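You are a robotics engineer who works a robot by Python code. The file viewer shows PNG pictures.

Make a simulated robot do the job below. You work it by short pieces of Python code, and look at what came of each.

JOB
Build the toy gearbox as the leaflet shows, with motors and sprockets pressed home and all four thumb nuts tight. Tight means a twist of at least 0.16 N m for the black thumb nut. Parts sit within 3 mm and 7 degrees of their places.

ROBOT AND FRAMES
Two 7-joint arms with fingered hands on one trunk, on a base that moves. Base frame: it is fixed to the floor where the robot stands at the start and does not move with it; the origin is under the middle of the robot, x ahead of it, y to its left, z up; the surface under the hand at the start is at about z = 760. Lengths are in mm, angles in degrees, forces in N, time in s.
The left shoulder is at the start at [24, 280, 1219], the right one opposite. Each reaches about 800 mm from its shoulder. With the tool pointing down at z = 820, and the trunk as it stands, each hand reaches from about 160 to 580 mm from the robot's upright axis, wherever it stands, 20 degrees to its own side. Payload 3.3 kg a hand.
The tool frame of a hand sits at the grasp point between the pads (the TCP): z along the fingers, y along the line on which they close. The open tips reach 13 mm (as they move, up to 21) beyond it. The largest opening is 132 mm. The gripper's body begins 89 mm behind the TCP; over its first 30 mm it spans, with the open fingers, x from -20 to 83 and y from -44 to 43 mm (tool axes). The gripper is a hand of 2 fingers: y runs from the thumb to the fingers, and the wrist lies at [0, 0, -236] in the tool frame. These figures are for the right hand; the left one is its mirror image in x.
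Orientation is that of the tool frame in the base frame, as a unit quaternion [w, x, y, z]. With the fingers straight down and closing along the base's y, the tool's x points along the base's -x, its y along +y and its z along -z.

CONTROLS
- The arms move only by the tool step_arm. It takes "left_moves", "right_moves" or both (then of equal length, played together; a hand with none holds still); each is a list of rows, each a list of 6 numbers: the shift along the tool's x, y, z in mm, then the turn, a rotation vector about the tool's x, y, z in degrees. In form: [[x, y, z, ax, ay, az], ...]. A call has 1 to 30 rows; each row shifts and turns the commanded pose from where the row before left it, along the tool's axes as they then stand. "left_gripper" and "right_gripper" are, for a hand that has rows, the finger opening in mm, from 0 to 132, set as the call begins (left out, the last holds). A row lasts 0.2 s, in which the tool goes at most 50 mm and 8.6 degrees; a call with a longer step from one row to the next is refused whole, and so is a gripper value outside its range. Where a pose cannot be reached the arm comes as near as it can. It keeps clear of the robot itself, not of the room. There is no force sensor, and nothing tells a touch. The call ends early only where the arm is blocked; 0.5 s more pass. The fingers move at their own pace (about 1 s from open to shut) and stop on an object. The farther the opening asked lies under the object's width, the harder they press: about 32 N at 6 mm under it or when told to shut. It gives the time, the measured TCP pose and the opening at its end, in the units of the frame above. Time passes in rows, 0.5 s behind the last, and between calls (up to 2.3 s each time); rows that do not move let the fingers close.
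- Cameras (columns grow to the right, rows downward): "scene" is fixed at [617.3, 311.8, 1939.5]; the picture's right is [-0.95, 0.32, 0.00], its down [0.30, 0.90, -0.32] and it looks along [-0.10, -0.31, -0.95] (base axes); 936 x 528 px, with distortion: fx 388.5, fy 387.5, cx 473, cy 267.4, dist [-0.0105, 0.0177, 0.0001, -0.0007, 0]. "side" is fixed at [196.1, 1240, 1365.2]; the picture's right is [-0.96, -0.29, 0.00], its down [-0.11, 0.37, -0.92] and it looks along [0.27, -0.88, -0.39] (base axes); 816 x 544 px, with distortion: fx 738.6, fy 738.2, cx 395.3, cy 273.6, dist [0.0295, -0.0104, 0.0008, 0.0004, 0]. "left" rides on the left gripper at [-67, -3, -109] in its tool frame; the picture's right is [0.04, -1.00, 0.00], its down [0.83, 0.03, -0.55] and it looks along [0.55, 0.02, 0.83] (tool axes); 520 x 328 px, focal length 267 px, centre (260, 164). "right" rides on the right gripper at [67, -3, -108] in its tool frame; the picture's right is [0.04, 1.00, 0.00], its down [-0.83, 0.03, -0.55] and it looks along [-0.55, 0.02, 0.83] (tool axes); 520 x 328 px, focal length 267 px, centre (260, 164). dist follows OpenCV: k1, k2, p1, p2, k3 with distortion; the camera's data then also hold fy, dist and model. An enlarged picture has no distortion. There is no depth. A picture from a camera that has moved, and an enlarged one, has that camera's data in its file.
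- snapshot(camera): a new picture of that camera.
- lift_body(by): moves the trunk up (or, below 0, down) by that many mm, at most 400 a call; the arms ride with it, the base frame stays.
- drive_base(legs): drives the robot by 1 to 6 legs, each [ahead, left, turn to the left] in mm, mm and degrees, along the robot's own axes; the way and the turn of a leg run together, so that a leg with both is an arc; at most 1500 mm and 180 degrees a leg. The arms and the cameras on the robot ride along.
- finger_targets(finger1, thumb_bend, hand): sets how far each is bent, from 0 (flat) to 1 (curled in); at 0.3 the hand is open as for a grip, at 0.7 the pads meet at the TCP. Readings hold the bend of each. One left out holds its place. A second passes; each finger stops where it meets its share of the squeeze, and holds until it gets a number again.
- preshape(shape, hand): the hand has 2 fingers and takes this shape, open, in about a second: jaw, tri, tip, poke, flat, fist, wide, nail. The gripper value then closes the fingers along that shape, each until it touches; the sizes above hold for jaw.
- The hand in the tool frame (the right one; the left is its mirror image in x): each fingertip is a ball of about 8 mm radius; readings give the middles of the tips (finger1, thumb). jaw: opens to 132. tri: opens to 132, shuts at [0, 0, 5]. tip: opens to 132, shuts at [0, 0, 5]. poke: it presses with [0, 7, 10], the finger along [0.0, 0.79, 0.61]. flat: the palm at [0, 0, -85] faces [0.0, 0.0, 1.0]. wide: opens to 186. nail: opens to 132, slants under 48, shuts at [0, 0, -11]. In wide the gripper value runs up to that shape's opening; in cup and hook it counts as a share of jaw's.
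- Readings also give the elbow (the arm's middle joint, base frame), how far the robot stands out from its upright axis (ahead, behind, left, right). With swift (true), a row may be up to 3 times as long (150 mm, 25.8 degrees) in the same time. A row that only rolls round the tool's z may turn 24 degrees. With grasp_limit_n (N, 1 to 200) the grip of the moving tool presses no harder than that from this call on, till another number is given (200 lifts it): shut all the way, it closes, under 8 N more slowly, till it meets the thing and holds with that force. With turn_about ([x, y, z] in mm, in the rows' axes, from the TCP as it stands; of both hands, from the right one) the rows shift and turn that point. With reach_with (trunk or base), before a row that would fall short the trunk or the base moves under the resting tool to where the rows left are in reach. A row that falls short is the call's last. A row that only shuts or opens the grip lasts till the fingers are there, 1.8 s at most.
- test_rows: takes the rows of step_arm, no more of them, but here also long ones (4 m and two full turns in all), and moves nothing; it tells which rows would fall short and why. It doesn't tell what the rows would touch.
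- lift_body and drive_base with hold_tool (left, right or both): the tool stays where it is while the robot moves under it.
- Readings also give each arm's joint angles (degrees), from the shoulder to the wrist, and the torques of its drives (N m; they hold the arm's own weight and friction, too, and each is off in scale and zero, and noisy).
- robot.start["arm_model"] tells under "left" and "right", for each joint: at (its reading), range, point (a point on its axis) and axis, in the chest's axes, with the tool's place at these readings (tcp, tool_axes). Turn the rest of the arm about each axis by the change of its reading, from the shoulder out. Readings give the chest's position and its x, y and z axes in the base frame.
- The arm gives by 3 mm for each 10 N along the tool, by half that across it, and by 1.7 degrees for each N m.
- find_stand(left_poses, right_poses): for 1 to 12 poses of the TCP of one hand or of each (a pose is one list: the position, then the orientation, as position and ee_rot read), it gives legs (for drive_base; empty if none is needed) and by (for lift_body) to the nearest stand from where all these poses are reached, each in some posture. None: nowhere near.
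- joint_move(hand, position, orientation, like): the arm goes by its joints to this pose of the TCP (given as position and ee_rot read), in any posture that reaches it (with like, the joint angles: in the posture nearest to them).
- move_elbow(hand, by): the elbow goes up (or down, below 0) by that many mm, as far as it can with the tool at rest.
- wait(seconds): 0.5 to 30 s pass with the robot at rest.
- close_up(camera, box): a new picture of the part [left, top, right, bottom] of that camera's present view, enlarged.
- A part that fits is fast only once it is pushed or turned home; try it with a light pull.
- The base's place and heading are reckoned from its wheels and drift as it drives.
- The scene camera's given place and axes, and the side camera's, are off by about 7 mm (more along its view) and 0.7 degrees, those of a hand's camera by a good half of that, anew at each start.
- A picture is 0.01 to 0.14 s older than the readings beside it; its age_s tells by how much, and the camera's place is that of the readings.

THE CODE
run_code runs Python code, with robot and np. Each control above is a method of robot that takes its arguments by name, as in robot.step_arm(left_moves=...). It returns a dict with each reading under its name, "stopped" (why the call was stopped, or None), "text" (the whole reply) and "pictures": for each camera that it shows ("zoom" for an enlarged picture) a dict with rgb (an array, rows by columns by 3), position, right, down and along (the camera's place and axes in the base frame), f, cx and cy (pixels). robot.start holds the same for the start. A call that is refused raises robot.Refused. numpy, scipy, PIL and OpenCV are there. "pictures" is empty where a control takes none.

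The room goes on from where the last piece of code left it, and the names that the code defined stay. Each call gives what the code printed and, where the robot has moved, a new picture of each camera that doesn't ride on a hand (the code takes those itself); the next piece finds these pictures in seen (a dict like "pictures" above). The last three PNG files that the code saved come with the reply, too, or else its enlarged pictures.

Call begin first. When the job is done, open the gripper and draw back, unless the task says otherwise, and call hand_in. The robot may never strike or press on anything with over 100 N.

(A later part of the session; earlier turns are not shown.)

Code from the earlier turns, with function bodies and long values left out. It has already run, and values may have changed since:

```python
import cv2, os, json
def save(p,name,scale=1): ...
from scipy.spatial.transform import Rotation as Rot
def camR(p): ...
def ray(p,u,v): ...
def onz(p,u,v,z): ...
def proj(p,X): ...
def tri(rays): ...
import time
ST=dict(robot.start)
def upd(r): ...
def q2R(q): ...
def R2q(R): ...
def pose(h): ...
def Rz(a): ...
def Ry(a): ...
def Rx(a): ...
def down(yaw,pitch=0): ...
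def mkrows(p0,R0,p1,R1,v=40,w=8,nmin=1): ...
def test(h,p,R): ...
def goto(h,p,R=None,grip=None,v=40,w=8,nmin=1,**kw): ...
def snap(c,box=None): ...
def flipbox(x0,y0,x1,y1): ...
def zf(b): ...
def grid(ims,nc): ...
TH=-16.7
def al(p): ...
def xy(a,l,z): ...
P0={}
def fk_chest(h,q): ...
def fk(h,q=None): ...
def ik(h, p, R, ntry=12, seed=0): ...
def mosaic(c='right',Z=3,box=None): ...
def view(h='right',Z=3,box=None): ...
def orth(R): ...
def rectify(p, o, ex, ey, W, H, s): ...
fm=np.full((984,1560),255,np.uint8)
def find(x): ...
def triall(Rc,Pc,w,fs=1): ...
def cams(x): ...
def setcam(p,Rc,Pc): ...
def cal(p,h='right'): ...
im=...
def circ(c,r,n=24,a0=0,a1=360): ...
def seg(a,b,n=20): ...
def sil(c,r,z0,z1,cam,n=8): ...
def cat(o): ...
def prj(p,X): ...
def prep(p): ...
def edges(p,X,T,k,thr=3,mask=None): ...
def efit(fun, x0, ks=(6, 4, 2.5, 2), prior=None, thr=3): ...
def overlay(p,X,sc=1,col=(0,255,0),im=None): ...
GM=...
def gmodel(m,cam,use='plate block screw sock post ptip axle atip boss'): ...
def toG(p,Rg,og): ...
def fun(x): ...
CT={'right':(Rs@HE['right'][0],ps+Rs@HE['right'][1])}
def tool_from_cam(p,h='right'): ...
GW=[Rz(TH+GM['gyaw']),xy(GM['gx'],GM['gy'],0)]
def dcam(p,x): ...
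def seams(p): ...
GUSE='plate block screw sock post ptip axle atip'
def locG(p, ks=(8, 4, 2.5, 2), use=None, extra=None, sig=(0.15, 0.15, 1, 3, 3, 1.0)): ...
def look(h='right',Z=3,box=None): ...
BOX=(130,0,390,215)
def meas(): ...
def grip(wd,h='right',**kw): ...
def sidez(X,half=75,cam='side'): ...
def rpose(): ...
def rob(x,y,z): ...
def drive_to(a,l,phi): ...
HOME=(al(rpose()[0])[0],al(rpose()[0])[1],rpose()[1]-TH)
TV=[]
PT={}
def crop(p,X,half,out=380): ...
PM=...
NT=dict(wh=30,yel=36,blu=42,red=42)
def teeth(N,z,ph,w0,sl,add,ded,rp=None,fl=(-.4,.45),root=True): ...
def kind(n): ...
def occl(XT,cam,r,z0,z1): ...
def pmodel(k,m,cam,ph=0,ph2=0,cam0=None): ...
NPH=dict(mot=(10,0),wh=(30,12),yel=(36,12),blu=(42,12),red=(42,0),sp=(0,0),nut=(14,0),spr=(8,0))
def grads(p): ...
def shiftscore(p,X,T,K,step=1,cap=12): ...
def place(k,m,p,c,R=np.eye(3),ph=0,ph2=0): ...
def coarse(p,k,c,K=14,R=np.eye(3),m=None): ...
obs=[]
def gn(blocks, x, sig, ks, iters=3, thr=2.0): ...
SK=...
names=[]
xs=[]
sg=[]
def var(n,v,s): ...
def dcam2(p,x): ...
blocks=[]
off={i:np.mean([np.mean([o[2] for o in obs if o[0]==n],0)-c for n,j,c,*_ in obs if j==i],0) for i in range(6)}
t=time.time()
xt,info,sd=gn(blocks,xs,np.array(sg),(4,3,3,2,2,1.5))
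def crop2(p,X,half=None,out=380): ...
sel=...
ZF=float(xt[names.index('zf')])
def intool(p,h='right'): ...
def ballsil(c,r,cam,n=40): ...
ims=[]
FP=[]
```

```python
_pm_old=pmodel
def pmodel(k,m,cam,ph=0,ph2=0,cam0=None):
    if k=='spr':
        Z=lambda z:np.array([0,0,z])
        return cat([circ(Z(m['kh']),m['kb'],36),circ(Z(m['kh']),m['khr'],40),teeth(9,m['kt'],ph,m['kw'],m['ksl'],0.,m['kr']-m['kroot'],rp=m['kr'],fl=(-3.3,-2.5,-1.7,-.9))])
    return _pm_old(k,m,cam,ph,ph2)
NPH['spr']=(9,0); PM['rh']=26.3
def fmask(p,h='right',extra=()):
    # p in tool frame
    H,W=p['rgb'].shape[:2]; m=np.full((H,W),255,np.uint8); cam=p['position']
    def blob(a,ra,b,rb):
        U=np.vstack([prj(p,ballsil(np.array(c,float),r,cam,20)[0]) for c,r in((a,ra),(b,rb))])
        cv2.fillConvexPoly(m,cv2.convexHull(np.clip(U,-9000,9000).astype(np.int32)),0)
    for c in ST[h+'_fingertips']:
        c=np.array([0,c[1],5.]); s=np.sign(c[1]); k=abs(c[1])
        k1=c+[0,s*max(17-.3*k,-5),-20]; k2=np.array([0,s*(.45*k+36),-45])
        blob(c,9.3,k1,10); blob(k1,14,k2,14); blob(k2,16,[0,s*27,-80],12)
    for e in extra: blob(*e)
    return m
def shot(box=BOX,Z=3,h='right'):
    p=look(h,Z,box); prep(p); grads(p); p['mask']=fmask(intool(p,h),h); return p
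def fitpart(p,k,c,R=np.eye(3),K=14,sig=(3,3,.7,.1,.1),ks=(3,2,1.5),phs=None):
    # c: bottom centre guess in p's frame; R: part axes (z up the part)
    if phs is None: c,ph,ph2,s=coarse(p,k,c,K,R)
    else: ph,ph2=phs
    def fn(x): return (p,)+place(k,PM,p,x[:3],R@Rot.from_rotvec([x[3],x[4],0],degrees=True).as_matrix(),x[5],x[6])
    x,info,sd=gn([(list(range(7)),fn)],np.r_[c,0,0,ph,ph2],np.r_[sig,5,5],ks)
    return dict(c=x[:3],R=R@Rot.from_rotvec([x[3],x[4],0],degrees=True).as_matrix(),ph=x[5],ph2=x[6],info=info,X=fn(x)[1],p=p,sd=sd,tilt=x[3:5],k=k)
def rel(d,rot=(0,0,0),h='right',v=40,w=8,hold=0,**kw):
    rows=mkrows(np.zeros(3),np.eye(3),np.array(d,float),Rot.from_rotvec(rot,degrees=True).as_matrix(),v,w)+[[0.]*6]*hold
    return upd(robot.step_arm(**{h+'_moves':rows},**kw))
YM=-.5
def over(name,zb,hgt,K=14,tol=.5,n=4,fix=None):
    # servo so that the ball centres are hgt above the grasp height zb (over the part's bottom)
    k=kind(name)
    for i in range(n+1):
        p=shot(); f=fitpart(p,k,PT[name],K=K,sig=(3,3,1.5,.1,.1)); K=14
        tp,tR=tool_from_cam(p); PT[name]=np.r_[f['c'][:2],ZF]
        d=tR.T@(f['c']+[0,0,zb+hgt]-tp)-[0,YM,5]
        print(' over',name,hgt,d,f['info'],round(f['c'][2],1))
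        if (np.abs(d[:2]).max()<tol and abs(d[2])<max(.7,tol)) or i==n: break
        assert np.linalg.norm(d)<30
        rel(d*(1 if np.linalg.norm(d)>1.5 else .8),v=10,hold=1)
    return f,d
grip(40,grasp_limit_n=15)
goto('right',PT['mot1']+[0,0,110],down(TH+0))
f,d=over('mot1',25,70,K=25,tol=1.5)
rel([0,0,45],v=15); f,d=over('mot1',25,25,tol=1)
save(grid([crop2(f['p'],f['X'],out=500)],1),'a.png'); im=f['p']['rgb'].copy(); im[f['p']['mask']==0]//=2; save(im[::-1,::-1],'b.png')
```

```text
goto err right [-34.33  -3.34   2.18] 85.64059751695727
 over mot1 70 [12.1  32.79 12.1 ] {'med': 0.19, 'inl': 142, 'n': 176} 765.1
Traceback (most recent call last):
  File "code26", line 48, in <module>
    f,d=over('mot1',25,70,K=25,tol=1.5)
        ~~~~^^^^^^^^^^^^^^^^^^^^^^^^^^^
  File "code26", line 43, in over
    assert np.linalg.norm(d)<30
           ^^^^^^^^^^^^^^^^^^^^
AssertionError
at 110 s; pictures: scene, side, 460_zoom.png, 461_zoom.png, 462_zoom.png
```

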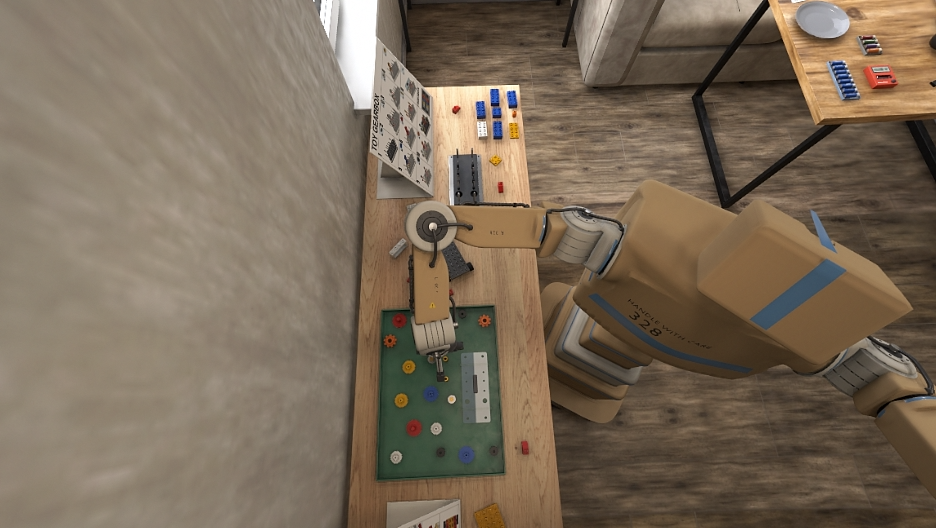

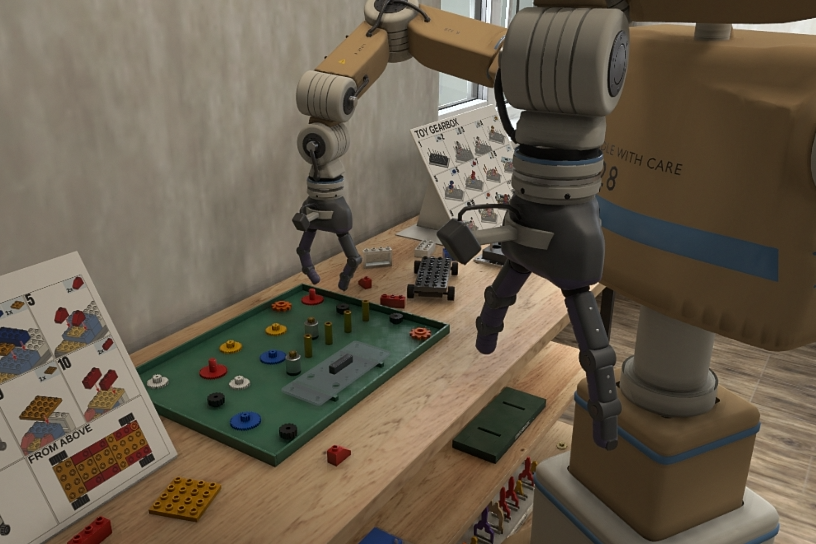

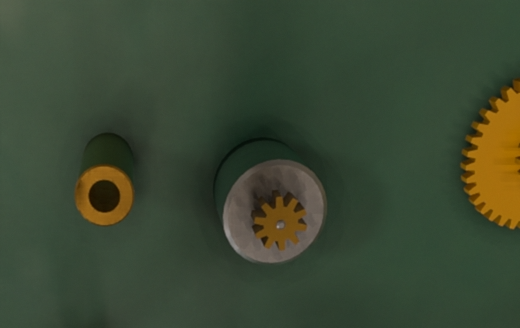

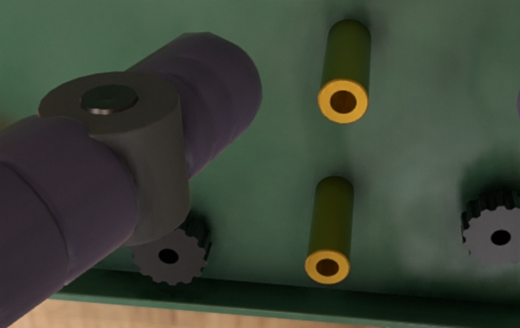

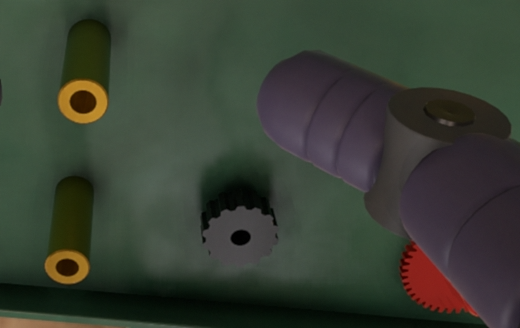

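```python
print(ST['right_joint angles'])
def yawof(R): return np.degrees(np.arctan2(-R[0,1],R[1,1]))
def wrap(a): return (a+180)%360-180
def go(p,yaw=None,h='right',v=40,w=15,pitch=0,chk=True,**kw):
    p=np.array(p,float); p0,R0=pose(h); y0=yawof(R0)
    if yaw is None: yaw=y0
    j7=ST[h+'_joint angles'][6]; sgn=1 if h=='right' else -1
    d=wrap(yaw-y0); d=min([d,d-360,d+360],key=lambda e:max(abs(j7-sgn*e),150)+abs(e)*1e-3)
    n=int(max(1,np.ceil(np.linalg.norm(p-p0)/v),np.ceil(abs(d)/8)))
    tilt0=Rot.from_matrix(down(y0).T@R0).as_rotvec(); tilt1=Rot.from_matrix(down(0).T@down(0,pitch)).as_rotvec()
    n=int(max(n,np.ceil((abs(d)+np.degrees(np.linalg.norm(tilt1-tilt0)))/8.2)))
    rows=[];R=R0
    for i in range(1,n+1):
        Rn_=down(y0+d*i/n)@Rot.from_rotvec(tilt0+(tilt1-tilt0)*i/n).as_matrix()
        rows.append([float(a) for a in np.r_[R.T@(p-p0)/n,Rot.from_matrix(R.T@Rn_).as_rotvec(degrees=True)]]); R=Rn_
    while rows:
        r=upd(robot.step_arm(**{h+'_moves':rows[:30]},**kw)); rows=rows[30:]
        if r.get('stopped'): break
    p2,R2=pose(h); e=np.linalg.norm(p2-p); ea=np.degrees(Rot.from_matrix(R2.T@R).magnitude())
    if e>4 or ea>1.5:
        print('go err',p2-p,ea,ST[h+'_joint angles'])
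        if chk and (e>10 or ea>4): raise RuntimeError('go fell short')
    return r
go(PT['mot1']+[0,0,110],TH); print(ST['right_joint angles'])
f,d=over('mot1',25,70,K=25,tol=1.5)
rel([0,0,45],v=15); f,d=over('mot1',25,25,tol=1)
save(grid([crop2(f['p'],f['X'],out=500)],1),'a.png'); im=f['p']['rgb'].copy(); im[f['p']['mask']==0]//=2; save(im[::-1,::-1],'b.png')
```

```text
[124.6, 61.1, -145.6, 108.6, -60.9, 6.5, -172.7]
[99.0, 64.6, -110.5, 93.3, -76.5, 2.5, 88.8]
 over mot1 70 [ 1.53 -0.06  8.82] {'med': 0.16, 'inl': 151, 'n': 176} 765.4
 over mot1 70 [ 0.79 -0.89 -0.73] {'med': 0.14, 'inl': 151, 'n': 176} 765.6
 over mot1 25 [ 0.48 -0.47 -0.4 ] {'med': 0.14, 'inl': 166, 'n': 176} 766.3
at 120 s; pictures: scene, side, a.png, b.png
```

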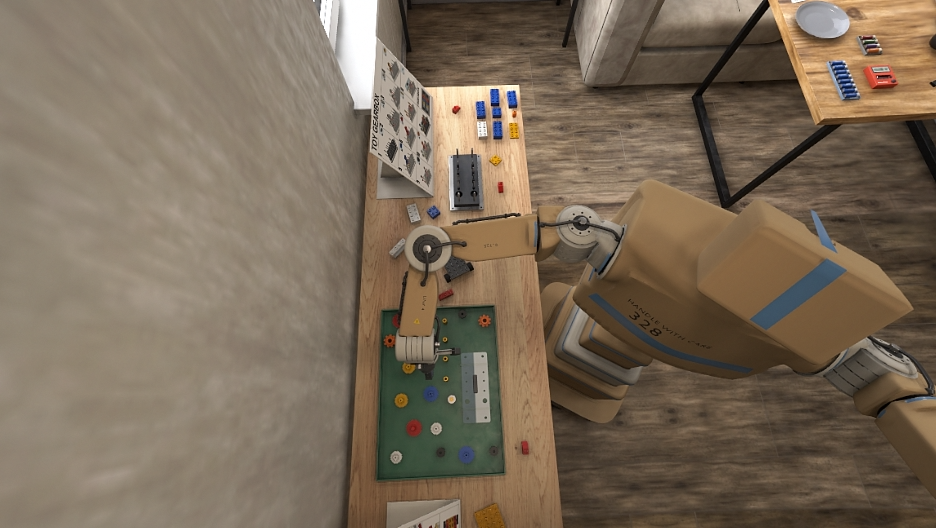

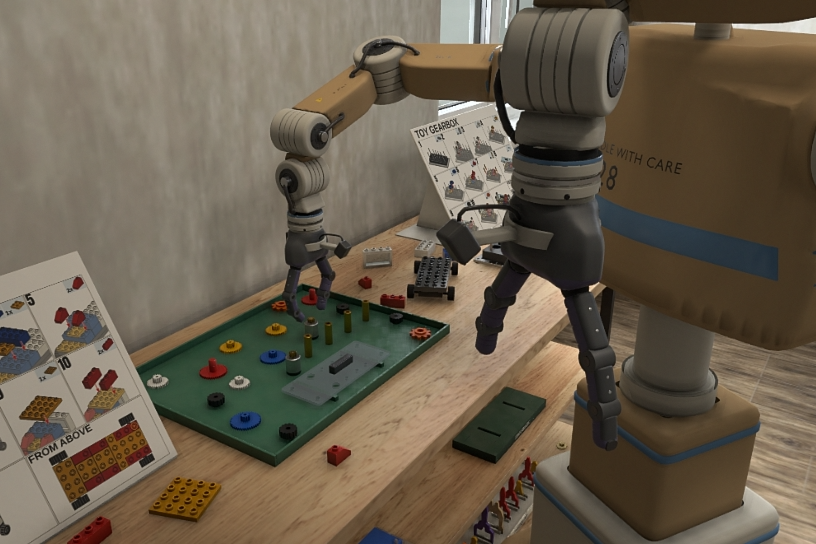

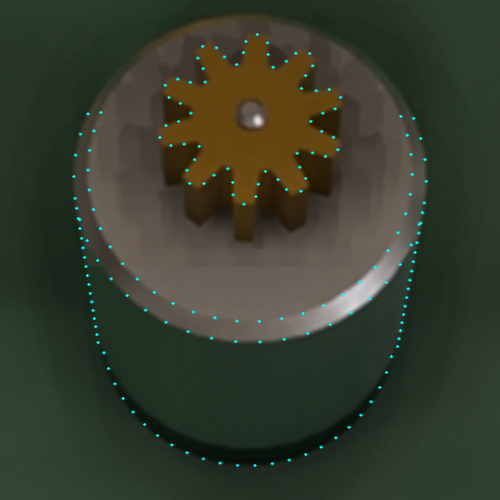

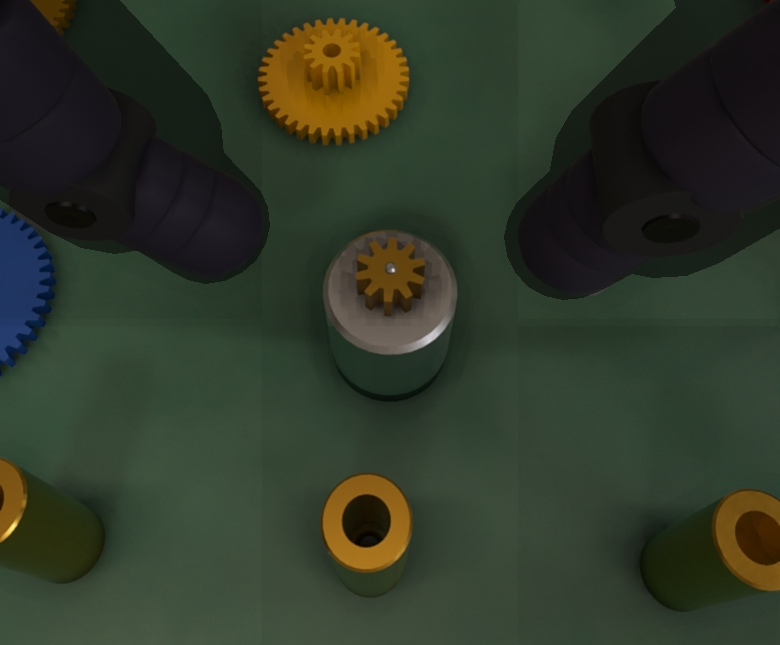

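```python
RU=np.diag([-1.,1,-1])  # part axes in the tool frame (upright part, tool down)
def inhand(k,c,K=10,p=None,R=RU,sig=(3,3,2,4,4),phs=None):
    if p is None: p=shot()
    f=fitpart(intool(p),k,np.array(c,float),R,K,sig,phs=phs); f['shot']=p
    f['lean']=np.degrees(f['R'][:2,2])
    print(' inhand',k,f['c'],'lean',f['lean'],f['info'],'w',ST['right_grip_width'],'ph',round(f['ph'],1)); return f
grip(34)
rel(d+[0,0,25.5],v=8); f,d=over('mot1',24.5,0,tol=.6)
grip(0,grasp_limit_n=15); print(ST['right_grip_width'],ST['right_fingertips'])
h1=inhand('mot',[0,0,29.5])
rel([0,0,-24],v=8); rel([0,0,-50],v=20)
h2=inhand('mot',h1['c']); print(ST['right_fingertips'])
save(grid([crop2(h['p'],h['X'],out=500) for h in(h1,h2)],2),'a.png')
```

```text
over mot1 0 [-0.29 -0.31  0.27] {'med': 0.22, 'inl': 158, 'n': 176} 765.2
20.1 [[0.0, 17.9, 5.1], [0.2, -18.7, 3.8]]
 inhand mot [-0.36 -0.46 29.34] lean [-0.04 -0.19] {'med': 0.21, 'inl': 118, 'n': 176} w 20.1 ph 33.3
 inhand mot [-0.43 -0.46 29.5 ] lean [-0.07 -0.12] {'med': 0.27, 'inl': 115, 'n': 176} w 20.0 ph 33.3
[[0.0, 17.9, 5.1], [-0.3, -17.2, 4.3]]
at 125 s; pictures: scene, side, a.png
```

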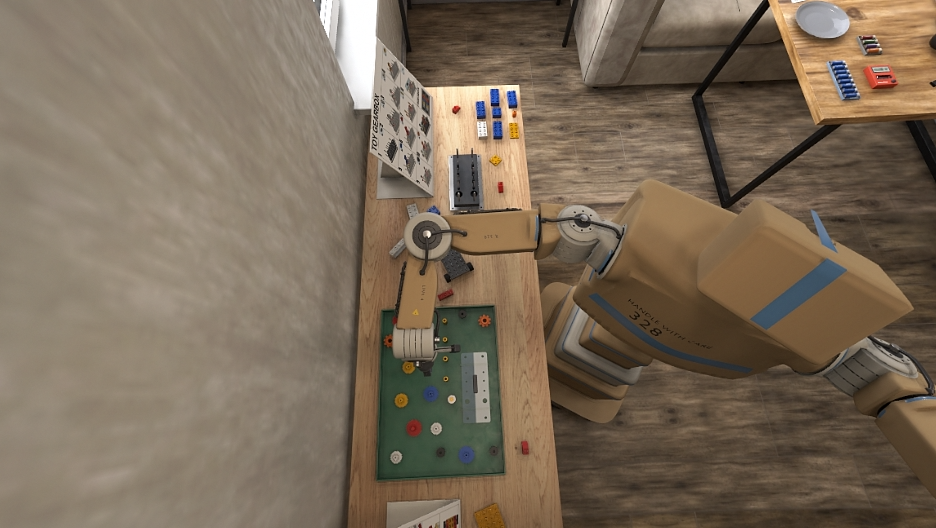

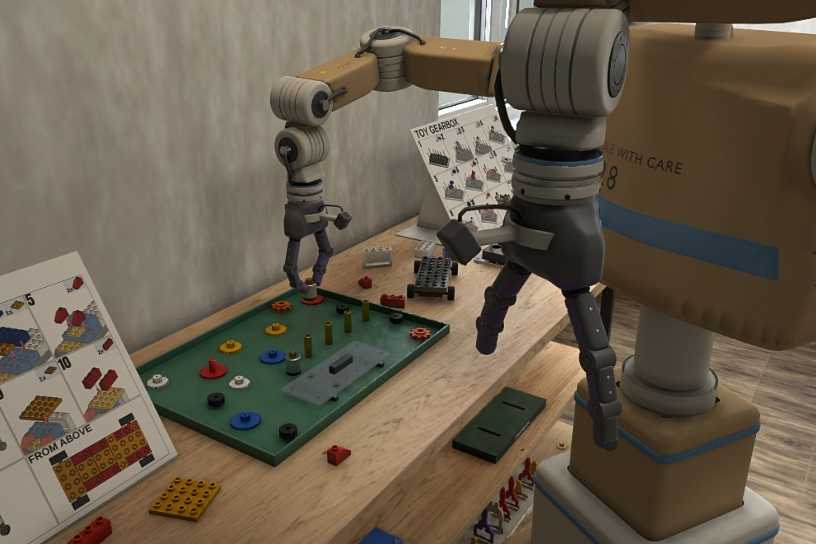

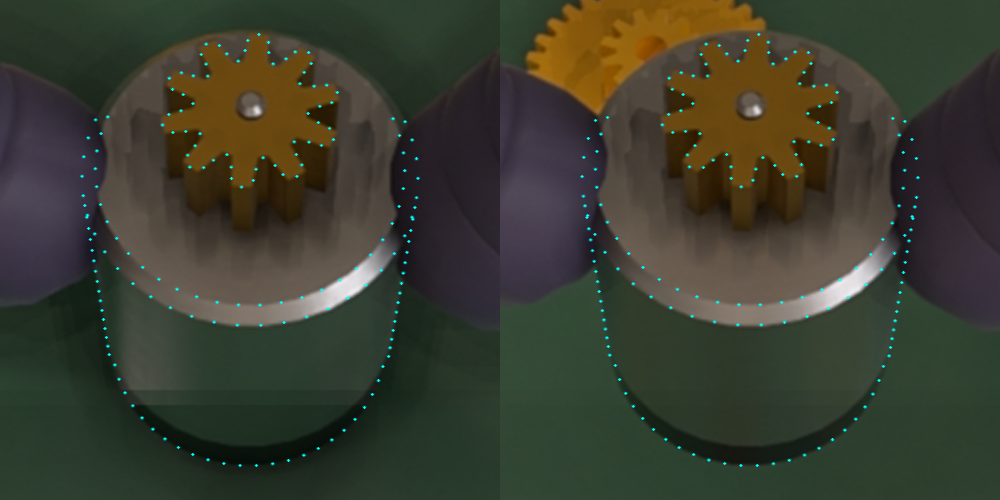

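```python
def gyaw(): return np.degrees(np.arctan2(GW[0][1,0],GW[0][0,0]))
def th(): return gyaw()-GM['gyaw']
def G2W(p): return GW[1]+GW[0]@np.array(p,float)
def W2G(p): return GW[0].T@(np.array(p,float)-GW[1])
def W(a,l,z): return G2W(Rz(-GM['gyaw'])@[a-GM['gx'],l-GM['gy'],z])
def AL(p): return Rz(GM['gyaw'])@W2G(p)+[GM['gx'],GM['gy'],0]
def setGW(Rn_,on):
    for k in PT: PT[k]=on+Rn_@W2G(PT[k])
    GW[0],GW[1]=Rn_,on
def drive_to(a,l,phi):
    o,h=rpose(); tgt=W(a,l,0); dh=th()+phi-h; legs=[]
    d=Rz(-h)@(tgt-o)
    if np.linalg.norm(d)>8: legs.append([float(d[0]),float(d[1]),0.])
    if abs(dh)>1: legs.append([0.,0.,float(dh)])
    if legs: upd(robot.drive_base(legs=legs))
    o,h=rpose(); print('stand',AL(o)[:2],round(h-th(),1))
def carry(z=950,rel_yaw=30):
    p=pose('right')[0]
    if p[2]<880: go([p[0],p[1],885])
    go(rob(395,-300,z),rpose()[1]+rel_yaw)
EXTRA=[None]
def held_mask(p,f):
    if f is None: return
    q=intool(p); U=prj(q,np.vstack([f['X']]+[circ([0,0,0],r,16)[0]@f['R'].T+f['c']+f['R'][:,2]*z for r,z in HB[f['k']]]))
    m=np.zeros_like(p['mask']); cv2.fillConvexPoly(m,cv2.convexHull(U.astype(np.int32)),255)
    p=dict(p); p['mask']=np.where(cv2.dilate(m,np.ones((11,11),np.uint8))>0,0,p['mask']).astype(np.uint8); return p
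HB=dict(mot=[(12,0),(12,30)],wh=[(16,0)],yel=[(19,0)],blu=[(22,0)],red=[(22,0)],sp=[(6.4,0)],nut=[(12.5,0)],spr=[(19.3,0)])
def findG(p,f=None,K=0):
    # returns picture in G frame; with K>0 a wide search first; updates GW
    if f is not None: p=held_mask(p,f)
    if K:
        best=None; q=toG(p,*GW); X,T=gmodel(GM,q['position'],GUSE); u=prj(q,X); H,Wd=p['mask'].shape
        ok=(u[:,0]>0)&(u[:,0]<Wd)&(u[:,1]>0)&(u[:,1]<H); X,T=X[ok],T[ok]
        pad=dict(q); gx,gy=grads(p); mk=(p['mask']>0)[...,None]
        pad['gx'],pad['gy']=[np.pad(cv2.GaussianBlur(g,(0,0),1.2)*mk*1.5,((K,K),(K,K),(0,0))) for g in(gx,gy)]; pad['cx']+=K; pad['cy']+=K
        off=np.zeros(3); ang=0
        for KK,angs in((K,(-1.5,0,1.5)),(min(K,16),(-1.2,-.6,0,.6,1.2)),(6,(-.3,0,.3))):
            best=None
            for a in angs:
                Xa=X@Rz(ang+a).T+off; s,d=shiftscore(pad,Xa,T@Rz(ang+a).T,KK,2 if KK>20 else 1)
                if best is None or s>best[0]: best=(s,d,a,Xa)
            s,d,a,Xa=best; ref=np.r_[Xa.mean(0)[:2],795]; u=prj(q,ref[None])[0]+d; off=off+onz(q,u[0],u[1],795)-ref; ang+=a
        print(' G search',off,ang,round(s)); setGW(GW[0]@Rz(ang),G2W(off))
    g=locG(p,ks=(5,3,2,2),use=GUSE,extra=EXTRA[0])
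    Rw=camR(p).T@camR(g); yw=np.degrees(np.arctan2(Rw[1,0],Rw[0,0]))
    tw,_=tool_from_cam(p); tg,tR=tool_from_cam(g); o=tw-Rz(yw)@tg; o[2]=0
    if g['info']['inl']>60: setGW(Rz(yw),o)
    else: print(' WEAK G FIT',g['info'])
    g['tp'],g['tR']=tg,tR; return g
carry(); drive_to(*HOME)
go(G2W([25,40,905]),gyaw()+90)
p=shot(); h=inhand('mot',h2['c'],p=p); g=findG(p,h,K=70); print(g['info'],g['dx'],g['tp'])
save(overlay(g,g['X'],1.3)[::-1,::-1],'a.png')
```

```text
stand [  26.31 -107.89] 16.2
 inhand mot [-0.5  -0.47 29.44] lean [-0.2 -0.1] {'med': 0.25, 'inl': 108, 'n': 176} w 20.1 ph 33.2
 G search [-2.66  1.31  0.  ] -0.3 516
{'med': 0.15, 'inl': 222, 'n': 720} [-0.12  0.08 -0.13  0.04 -0.16  0.68] [ 29.46  37.65 904.77]
at 136 s; pictures: scene, side, a.png
```

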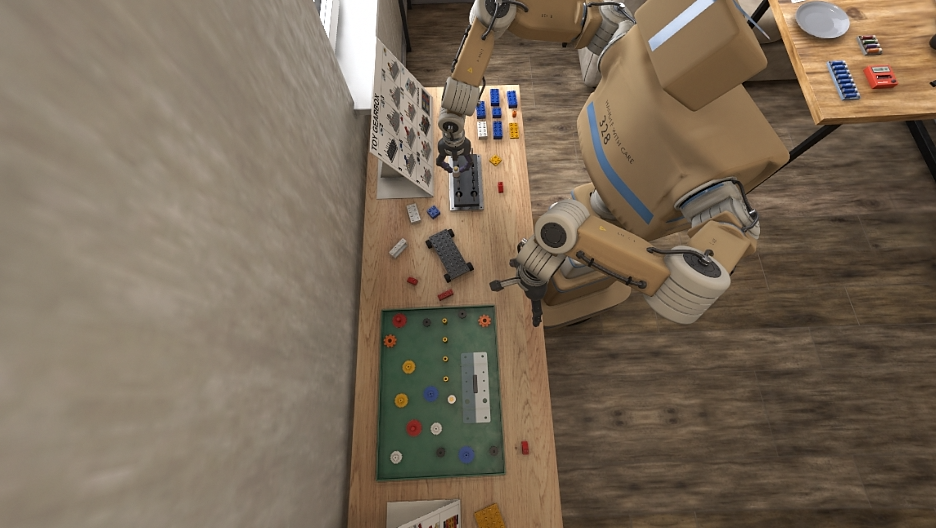

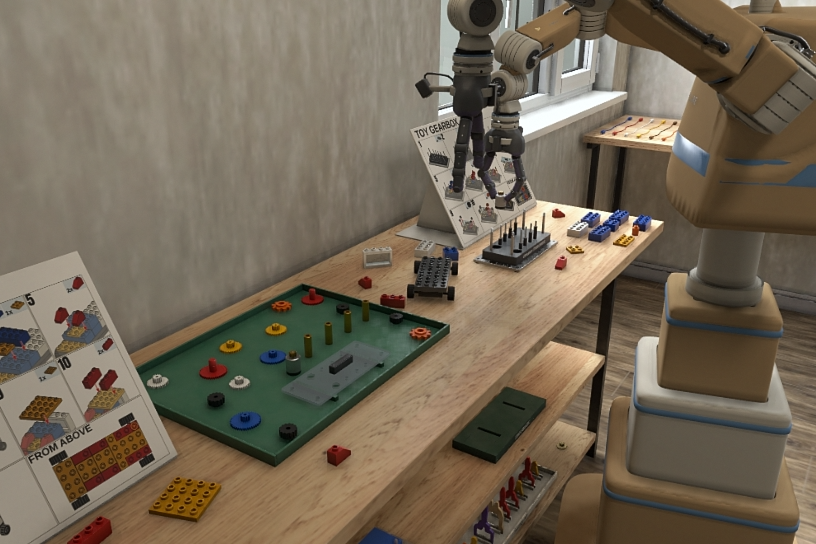

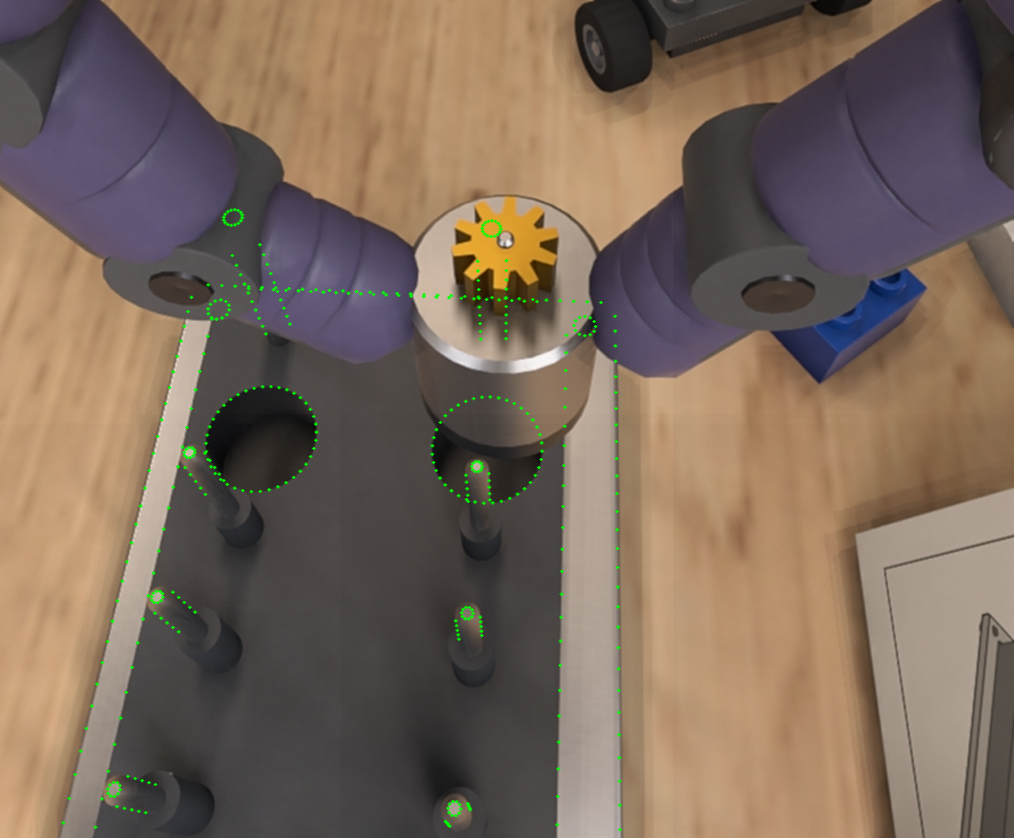

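```python
H={}
def state(K=0,refit=True,show=True):
    p=shot(); h=H['f']
    if refit:
        h=fitpart(intool(p),h['k'],h['c'],h['R'],6,(2,2,1,3,3)); H['f']=h
    g=findG(p,h,K); H['g']=g; H['p']=p
    c=g['tp']+g['tR']@h['c']; ax=g['tR']@h['R'][:,2]; H['c']=c; H['ax']=ax
    if show: print('  part',c,'lean',np.degrees(ax[:2]),'| hand',h['c'],'tcp',g['tp'],'fit',h['info']['inl'],g['info']['inl'],g['info']['med'],'w',ST['right_grip_width'])
    return c,ax,g
def moveG(d,rotG=None,about=None,v=10,hold=1,**kw):
    tR=H['g']['tR']; dt=tR.T@np.array(d,float); rt=np.zeros(3)
    if rotG is not None:
        rt=tR.T@np.array(rotG,float); a=H['f']['c'] if about is None else np.array(about,float)
        dt=dt+a-Rot.from_rotvec(rt,degrees=True).apply(a)
    return rel(dt,rt,v=v,hold=hold,**kw)
def align(tgt,tol=.35,n=8,ztol=1.,ltol=.8,v=10,fresh=True,refit=True):
    tgt=np.array(tgt,float)
    for i in range(n+1):
        if i or fresh: state(refit=refit)
        c,ax=H['c'],H['ax']; e=tgt-c; rot=np.degrees(np.cross(ax,[0,0,1]))
        big=np.linalg.norm(rot)>ltol
        if np.hypot(*e[:2])<tol and abs(e[2])<ztol and not big: return True
        if i==n: print('  not aligned',e); return False
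        assert H['g']['info']['inl']>50 and np.linalg.norm(rot)<12
        if abs(e[2])<ztol*.6: e[2]=0
        moveG(e*(1 if np.linalg.norm(e)>1.5 else .75),rot if big else None,v=v)
def showstate(name='a.png',sc=1.2):
    g=H['g']; im=overlay(g,g['X'],sc); im=overlay(H['f']['p'],H['f']['X'],sc,(0,255,255),im); save(im[::-1,::-1],name)
H['f']=h
row=GM['row']
align([row,GM['yM'],850],tol=1,ztol=2); align([row,GM['yM'],815],tol=1,ztol=2,fresh=False); align([row,GM['yM'],790.6],tol=.3,ztol=.9,fresh=False)
showstate()
```

```text
part [ 30.    38.07 875.33] lean [-0.03  0.36] | hand [-0.51 -0.47 29.44] tcp [ 29.46  37.65 904.76] fit 110 223 0.15 w 20.1
  part [ 24.37  60.59 848.67] lean [-0.06  0.37] | hand [-0.5  -0.53 29.27] tcp [ 23.79  60.24 877.95] fit 104 218 0.22 w 20.1
  part [ 24.89  59.22 851.35] lean [-0.11  0.26] | hand [-0.51 -0.51 29.3 ] tcp [ 24.29  58.8  880.65] fit 105 221 0.19 w 20.1
  part [ 23.64  58.36 814.89] lean [0.02 0.58] | hand [-0.42 -0.59 29.43] tcp [ 23.11  58.06 844.32] fit 104 194 0.2 w 20.1
  part [ 26.07  59.95 814.59] lean [0.   0.48] | hand [-0.46 -0.58 29.4 ] tcp [ 25.52  59.6  843.99] fit 111 189 0.17 w 20.1
  part [ 25.12  59.49 815.38] lean [-0.01  0.44] | hand [-0.46 -0.58 29.39] tcp [ 24.56  59.12 844.77] fit 109 194 0.24 w 20.1
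  part [ 25.86  59.99 789.52] lean [0.05 0.44] | hand [-0.47 -0.56 29.34] tcp [ 25.34  59.64 818.86] fit 113 114 0.22 w 20.1
 WEAK G FIT {'med': 0.37, 'inl': 33, 'n': 720}
  part [ 25.64  61.94 789.61] lean [0.41 0.48] | hand [-0.44 -0.52 29.32] tcp [ 25.31  61.62 818.94] fit 109 33 0.37 w 20.1
Traceback (most recent call last):
  File "code30", line 32, in <module>
    align([row,GM['yM'],850],tol=1,ztol=2); align([row,GM['yM'],815],tol=1,ztol=2,fresh=False); align([row,GM['yM'],790.6],tol=.3,ztol=.9,fresh=False)
                                                                                                ~~~~~^^^^^^^^^^^^^^^^^^^^^^^^^^^^^^^^^^^^^^^^^^^^^^^^^
  File "code30", line 25, in align
    assert H['g']['info']['inl']>50 and np.linalg.norm(rot)<12
           ^^^^^^^^^^^^^^^^^^^^^^^^^^^^^^^^^^^^^^^^^^^^^^^^^^^
AssertionError
at 142 s; pictures: scene, side, 559_zoom.png, 560_zoom.png, 561_zoom.png
```

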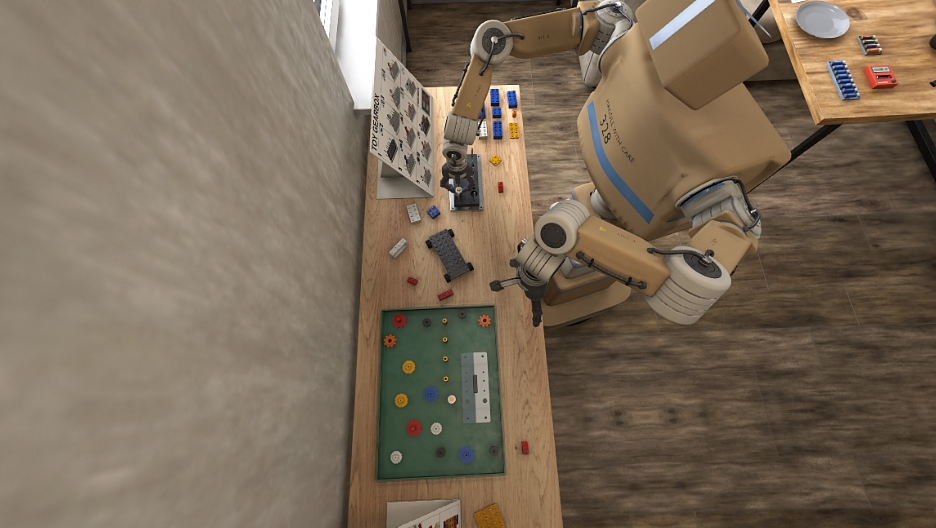

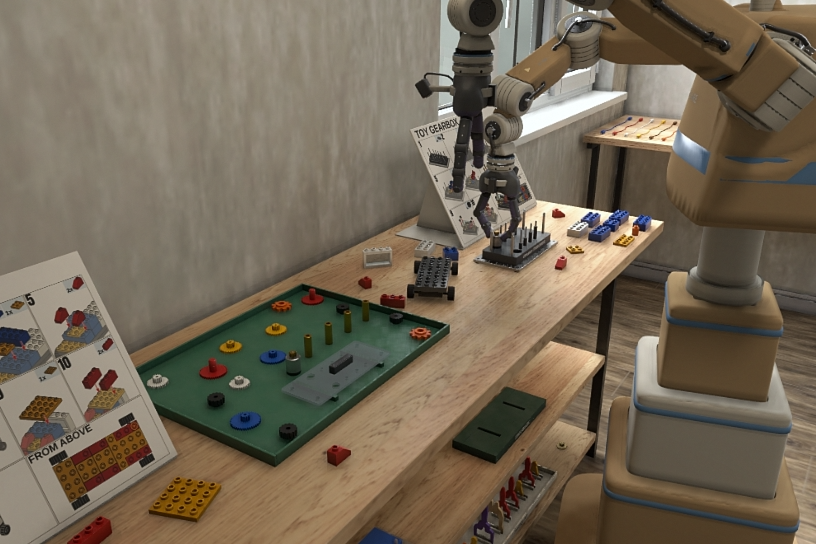

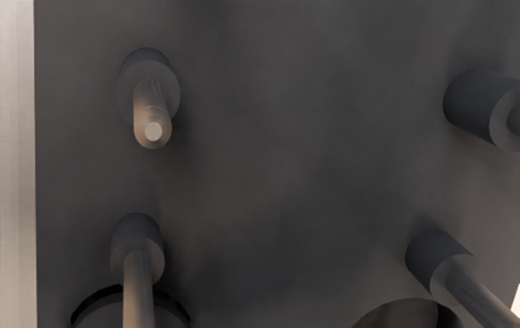

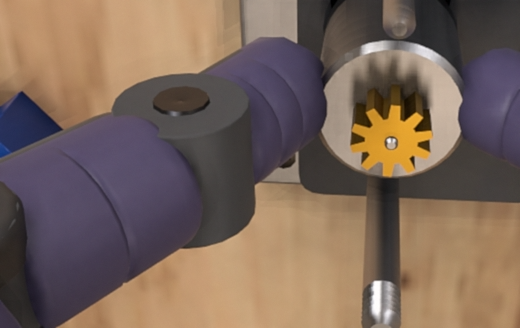

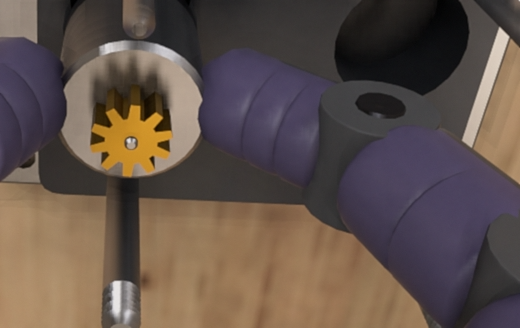

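```python
def score3(p,X,T,offs,blur=0,cap=12):
    gx,gy=grads(p)
    if blur:
        key='gb%g'%blur
        if key not in p: p[key]=[cv2.GaussianBlur(g,(0,0),blur)*(1+blur*.6) for g in(gx,gy)]
        gx,gy=p[key]
    u0=prj(p,X); Hh,Ww=gx.shape[:2]; ok=(u0[:,0]>8)&(u0[:,0]<Ww-8)&(u0[:,1]>8)&(u0[:,1]<Hh-8)
    X,T,u0=X[ok],T[ok],u0[ok]; ok=p['mask'][u0[:,1].astype(int),u0[:,0].astype(int)]>0; X,T,u0=X[ok],T[ok],u0[ok]
    t=prj(p,X+.1*T)-u0; t/=np.linalg.norm(t,axis=1)[:,None]+1e-12; S=[]
    for ch in np.array_split(offs,max(1,len(offs)//400)):
        u=prj(p,(X[None]+ch[:,None]).reshape(-1,3)).reshape(len(ch),-1,2).astype(int); a=np.clip(u[...,0],0,Ww-1); b=np.clip(u[...,1],0,Hh-1)
        A=gx[b,a];B=gy[b,a]; tx=t[None,:,0,None]; ty=t[None,:,1,None]
        n=np.sqrt(((-ty*A+tx*B)**2).sum(2)); tt=np.sqrt(((tx*A+ty*B)**2).sum(2))
        S.append((np.sqrt(np.minimum(n,cap))-np.sqrt(np.minimum(tt,cap))).sum(1))
    return np.concatenate(S)
def grid3(r,s,rz=None):
    a=np.arange(-r,r+1e-6,s); rz=r if rz is None else rz; b=np.arange(-rz,rz+1e-6,s); return np.stack(np.meshgrid(a,a,b,indexing='ij'),-1).reshape(-1,3)
def locG(p,ks=(3,2,2),use=None,extra=None,sig=(.15,.15,.4,2,2,1.5)):
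    prep(p); grads(p); q=toG(p,*GW); X,T=gmodel(GM,q['position'],use or GUSE)
    if extra is not None: X,T=cat([(X,T),extra(q['position'])])
    o=grid3(3,.4,2.8); d=o[score3(q,X,T,o,1.5).argmax()]; o=d+grid3(.6,.15); d=o[score3(q,X,T,o).argmax()]
    x,info,sd=gn([(list(range(6)),lambda x:(dcam(q,x),X,T))],np.r_[0,0,0,-d],np.array(sig),(3,2.5,2),thr=2.5)
    o=dcam(q,x); o['X']=X; o['T']=T; o['info']=info; o['dx']=x; o['sd']=sd; return o
BOX=(90,0,430,322)
def shot(box=None,Z=3,h='right'):
    p=look(h,Z,box or BOX); prep(p); grads(p); p['mask']=fmask(intool(p,h),h); return p
t=time.time(); state(); print(time.time()-t,H['g']['dx'],H['g']['sd']); showstate(sc=1.1)
```

```text
part [ 24.94  59.67 789.91] lean [0.1 0.5] | hand [-0.44 -0.52 29.31] tcp [ 24.45  59.36 819.22] fit 111 176 0.29 w 20.1
4.8886449337005615 [-0.05  0.04 -0.03 -0.94 -1.97  0.37] [0.02 0.02 0.01 0.01 0.01 0.03]
at 142 s; pictures: a.png
```

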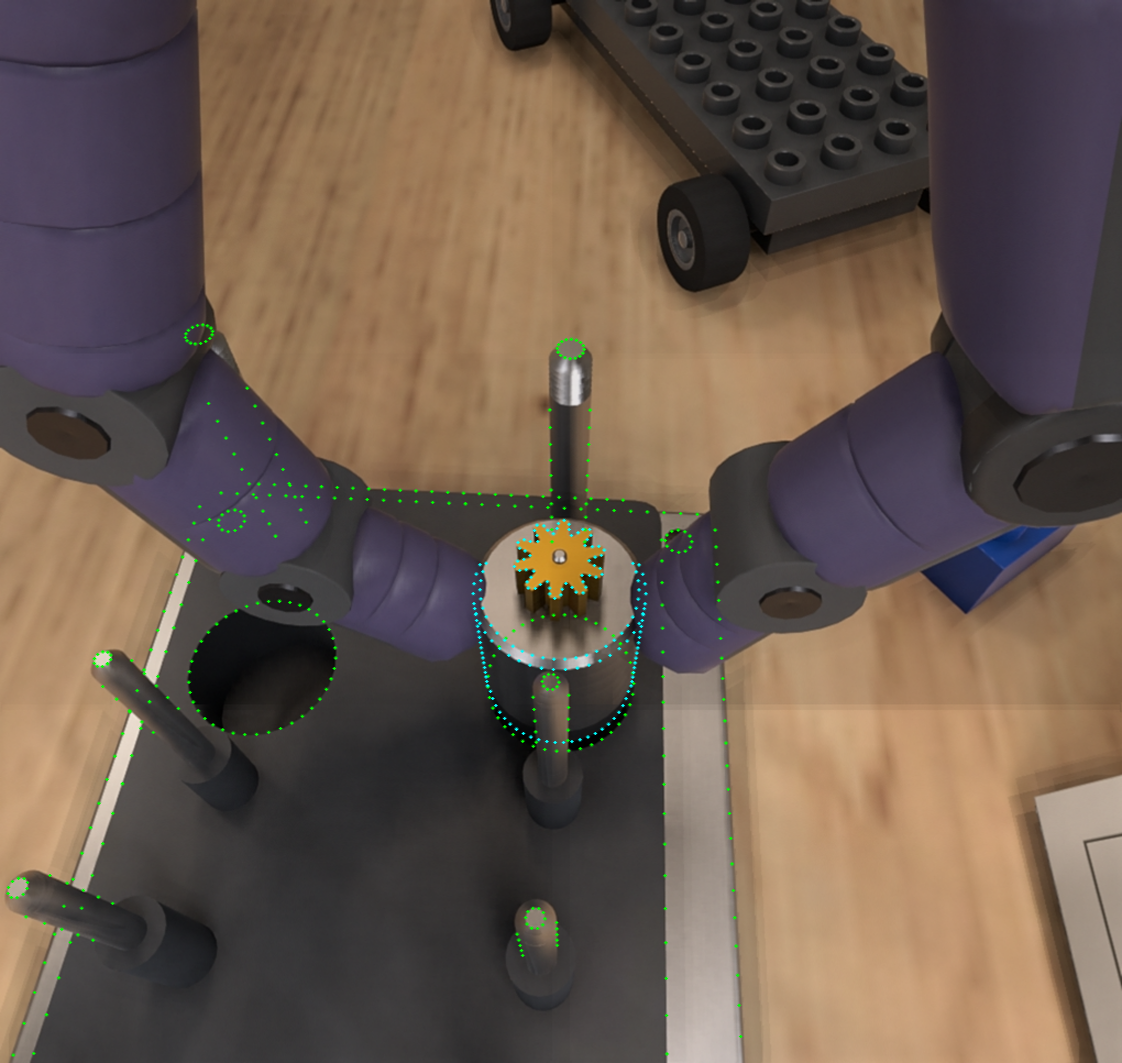

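```python
tg=np.array([row,GM['yM']])
for dz in(3.5,3,4):
    e=tg-H['c'][:2]; z0=H['c'][2]
    moveG([e[0]*.7,e[1]*.7,-dz],v=2); state(); print(ST['right_joint torques'])
    if z0-H['c'][2]<dz*.5: print('held up'); break
showstate(sc=.9)
```

```text
part [ 24.88  59.22 786.44] lean [0.13 0.67] | hand [-0.34 -0.48 29.23] tcp [ 24.42  59.01 815.67] fit 104 165 0.3 w 20.1
[19.45, 1.01, 4.37, -0.61, 0.11, -0.36, 0.22]
  part [ 25.5   60.1  784.37] lean [0.51 0.35] | hand [-0.4  -0.29 28.36] tcp [ 25.28  59.85 812.74] fit 84 151 0.3 w 20.1
[19.64, 0.39, 4.49, -1.26, 0.45, -0.48, 0.17]
  part [ 25.18  59.02 779.43] lean [0.09 0.88] | hand [-0.17 -0.46 29.09] tcp [ 24.76  58.99 808.52] fit 89 150 0.25 w 20.0
[19.16, 0.5, 4.24, -1.04, 0.12, -0.19, 0.15]
at 144 s; pictures: scene, side, a.png
```

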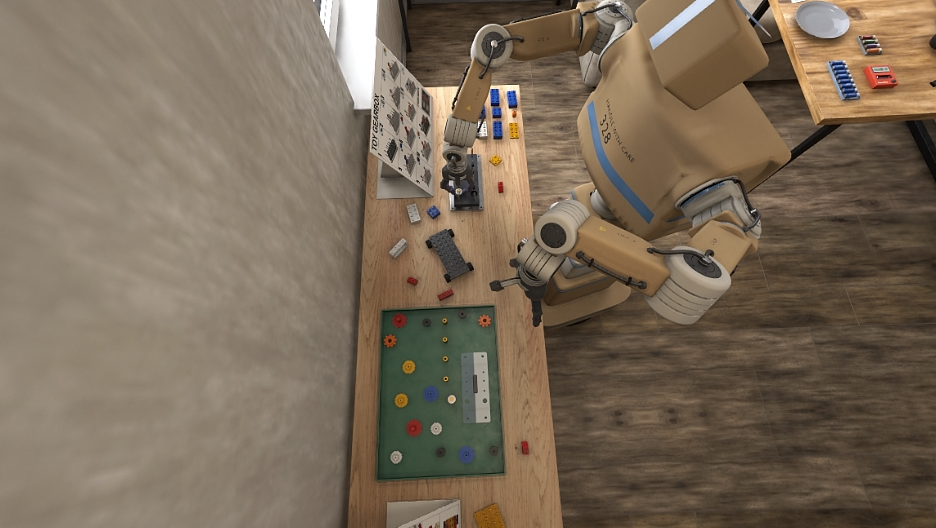

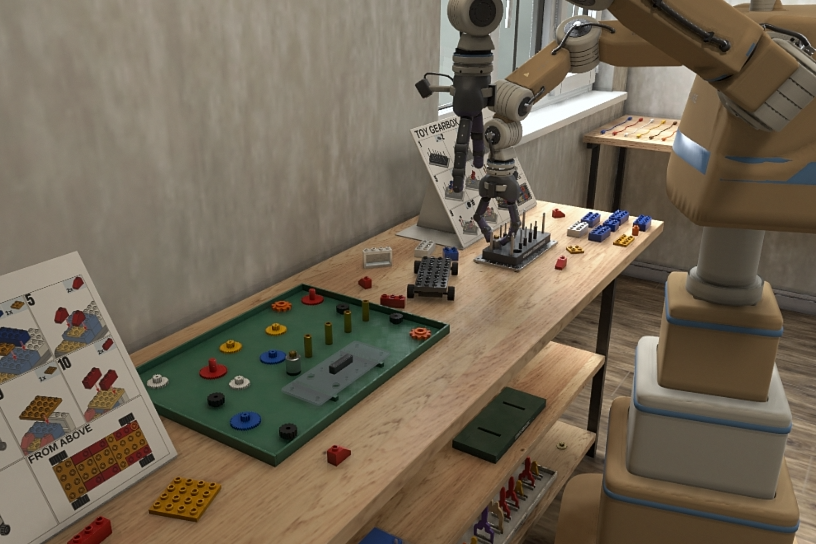

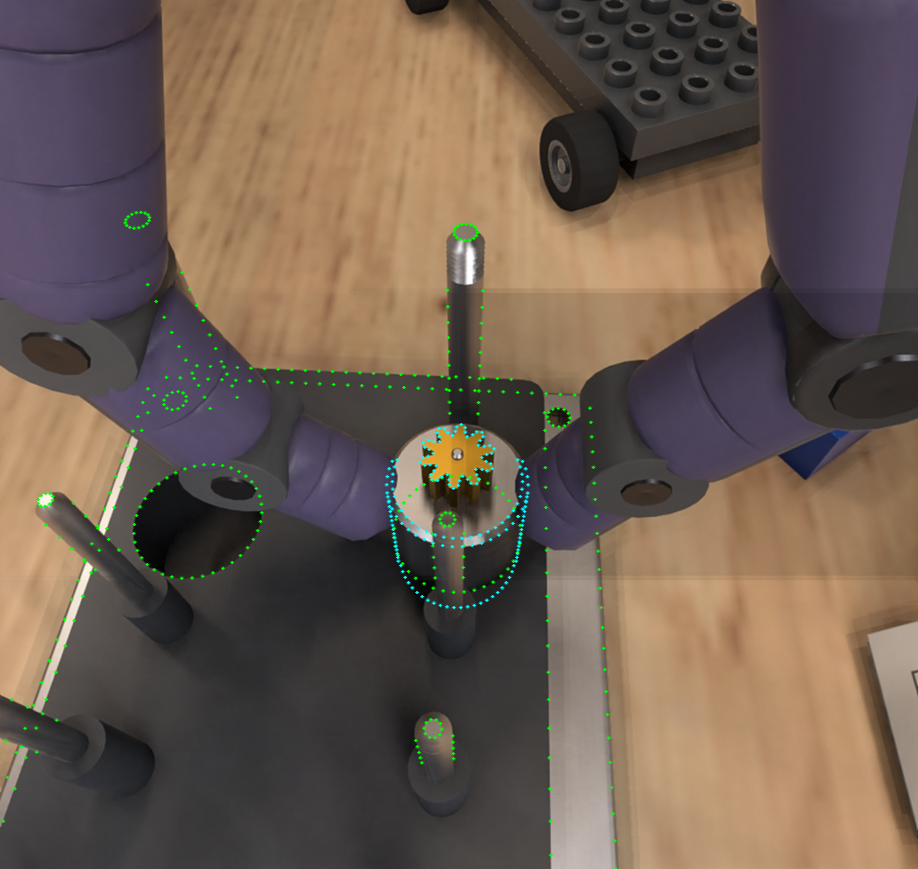

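```python
for dz in(2.5,2):
    e=tg-H['c'][:2]; z0=H['c'][2]
    moveG([e[0]*.5,e[1]*.5,-dz],v=2); state(); print(ST['right_joint torques'])
grip(32)
def seated(k,xy_,z,g=None,K=12,sig=(.3,.3,3,.5,.5),zs=None):
    # fit a part that sits at a known axis; search over height
    if g is None: g=findG(shot())
    n1,n2=NPH[k]; best=None
    zs=np.arange(-6,12,.25) if zs is None else np.array(zs)
    for ph in (np.arange(10)*360/n1/10 if n1 else [0]):
        X,T=place(k,PM,g,np.r_[xy_,z],np.eye(3),ph,ph); S=score3(g,X,T,np.c_[0*zs,0*zs,zs])
        if best is None or S.max()>best[0]: best=(S.max(),zs[S.argmax()],ph)
    c=np.r_[xy_,z+best[1]]; ph2=0
    if n2: ph2=max(np.arange(15)*2.,key=lambda a:score3(g,*place(k,PM,g,c,np.eye(3),best[2],a),np.zeros((1,3)))[0])
    f=fitpart(g,k,c,np.eye(3),sig=sig,phs=(best[2],ph2)); f['g']=g
    print(' seated',k,f['c'],'tilt',f['tilt'],'ph',round(f['ph'],1),round(f['ph2'],1),f['info'],'G',g['info']['inl']); return f
f=seated('mot',tg,773); H['g']=f['g']
save(crop2(f['p'],f['X'],out=500),'a.png')
```

```text
part [ 25.25  58.97 777.33] lean [0.05 1.  ] | hand [-0.11 -0.49 29.12] tcp [ 24.8   58.99 806.44] fit 86 146 0.29 w 20.0
[19.35, 1.05, 4.42, -0.98, 0.19, -0.26, 0.16]
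  part [ 25.06  58.91 775.44] lean [0.09 0.99] | hand [-0.11 -0.46 29.13] tcp [ 24.64  58.94 804.57] fit 84 150 0.25 w 20.1
[19.17, 0.43, 4.27, -0.79, 0.16, -0.23, 0.15]
 seated mot [ 25.11  58.77 772.13] tilt [0.4  0.08] ph 12.3 0.0 {'med': 0.27, 'inl': 121, 'n': 176} G 176
at 147 s; pictures: scene, side, a.png
```

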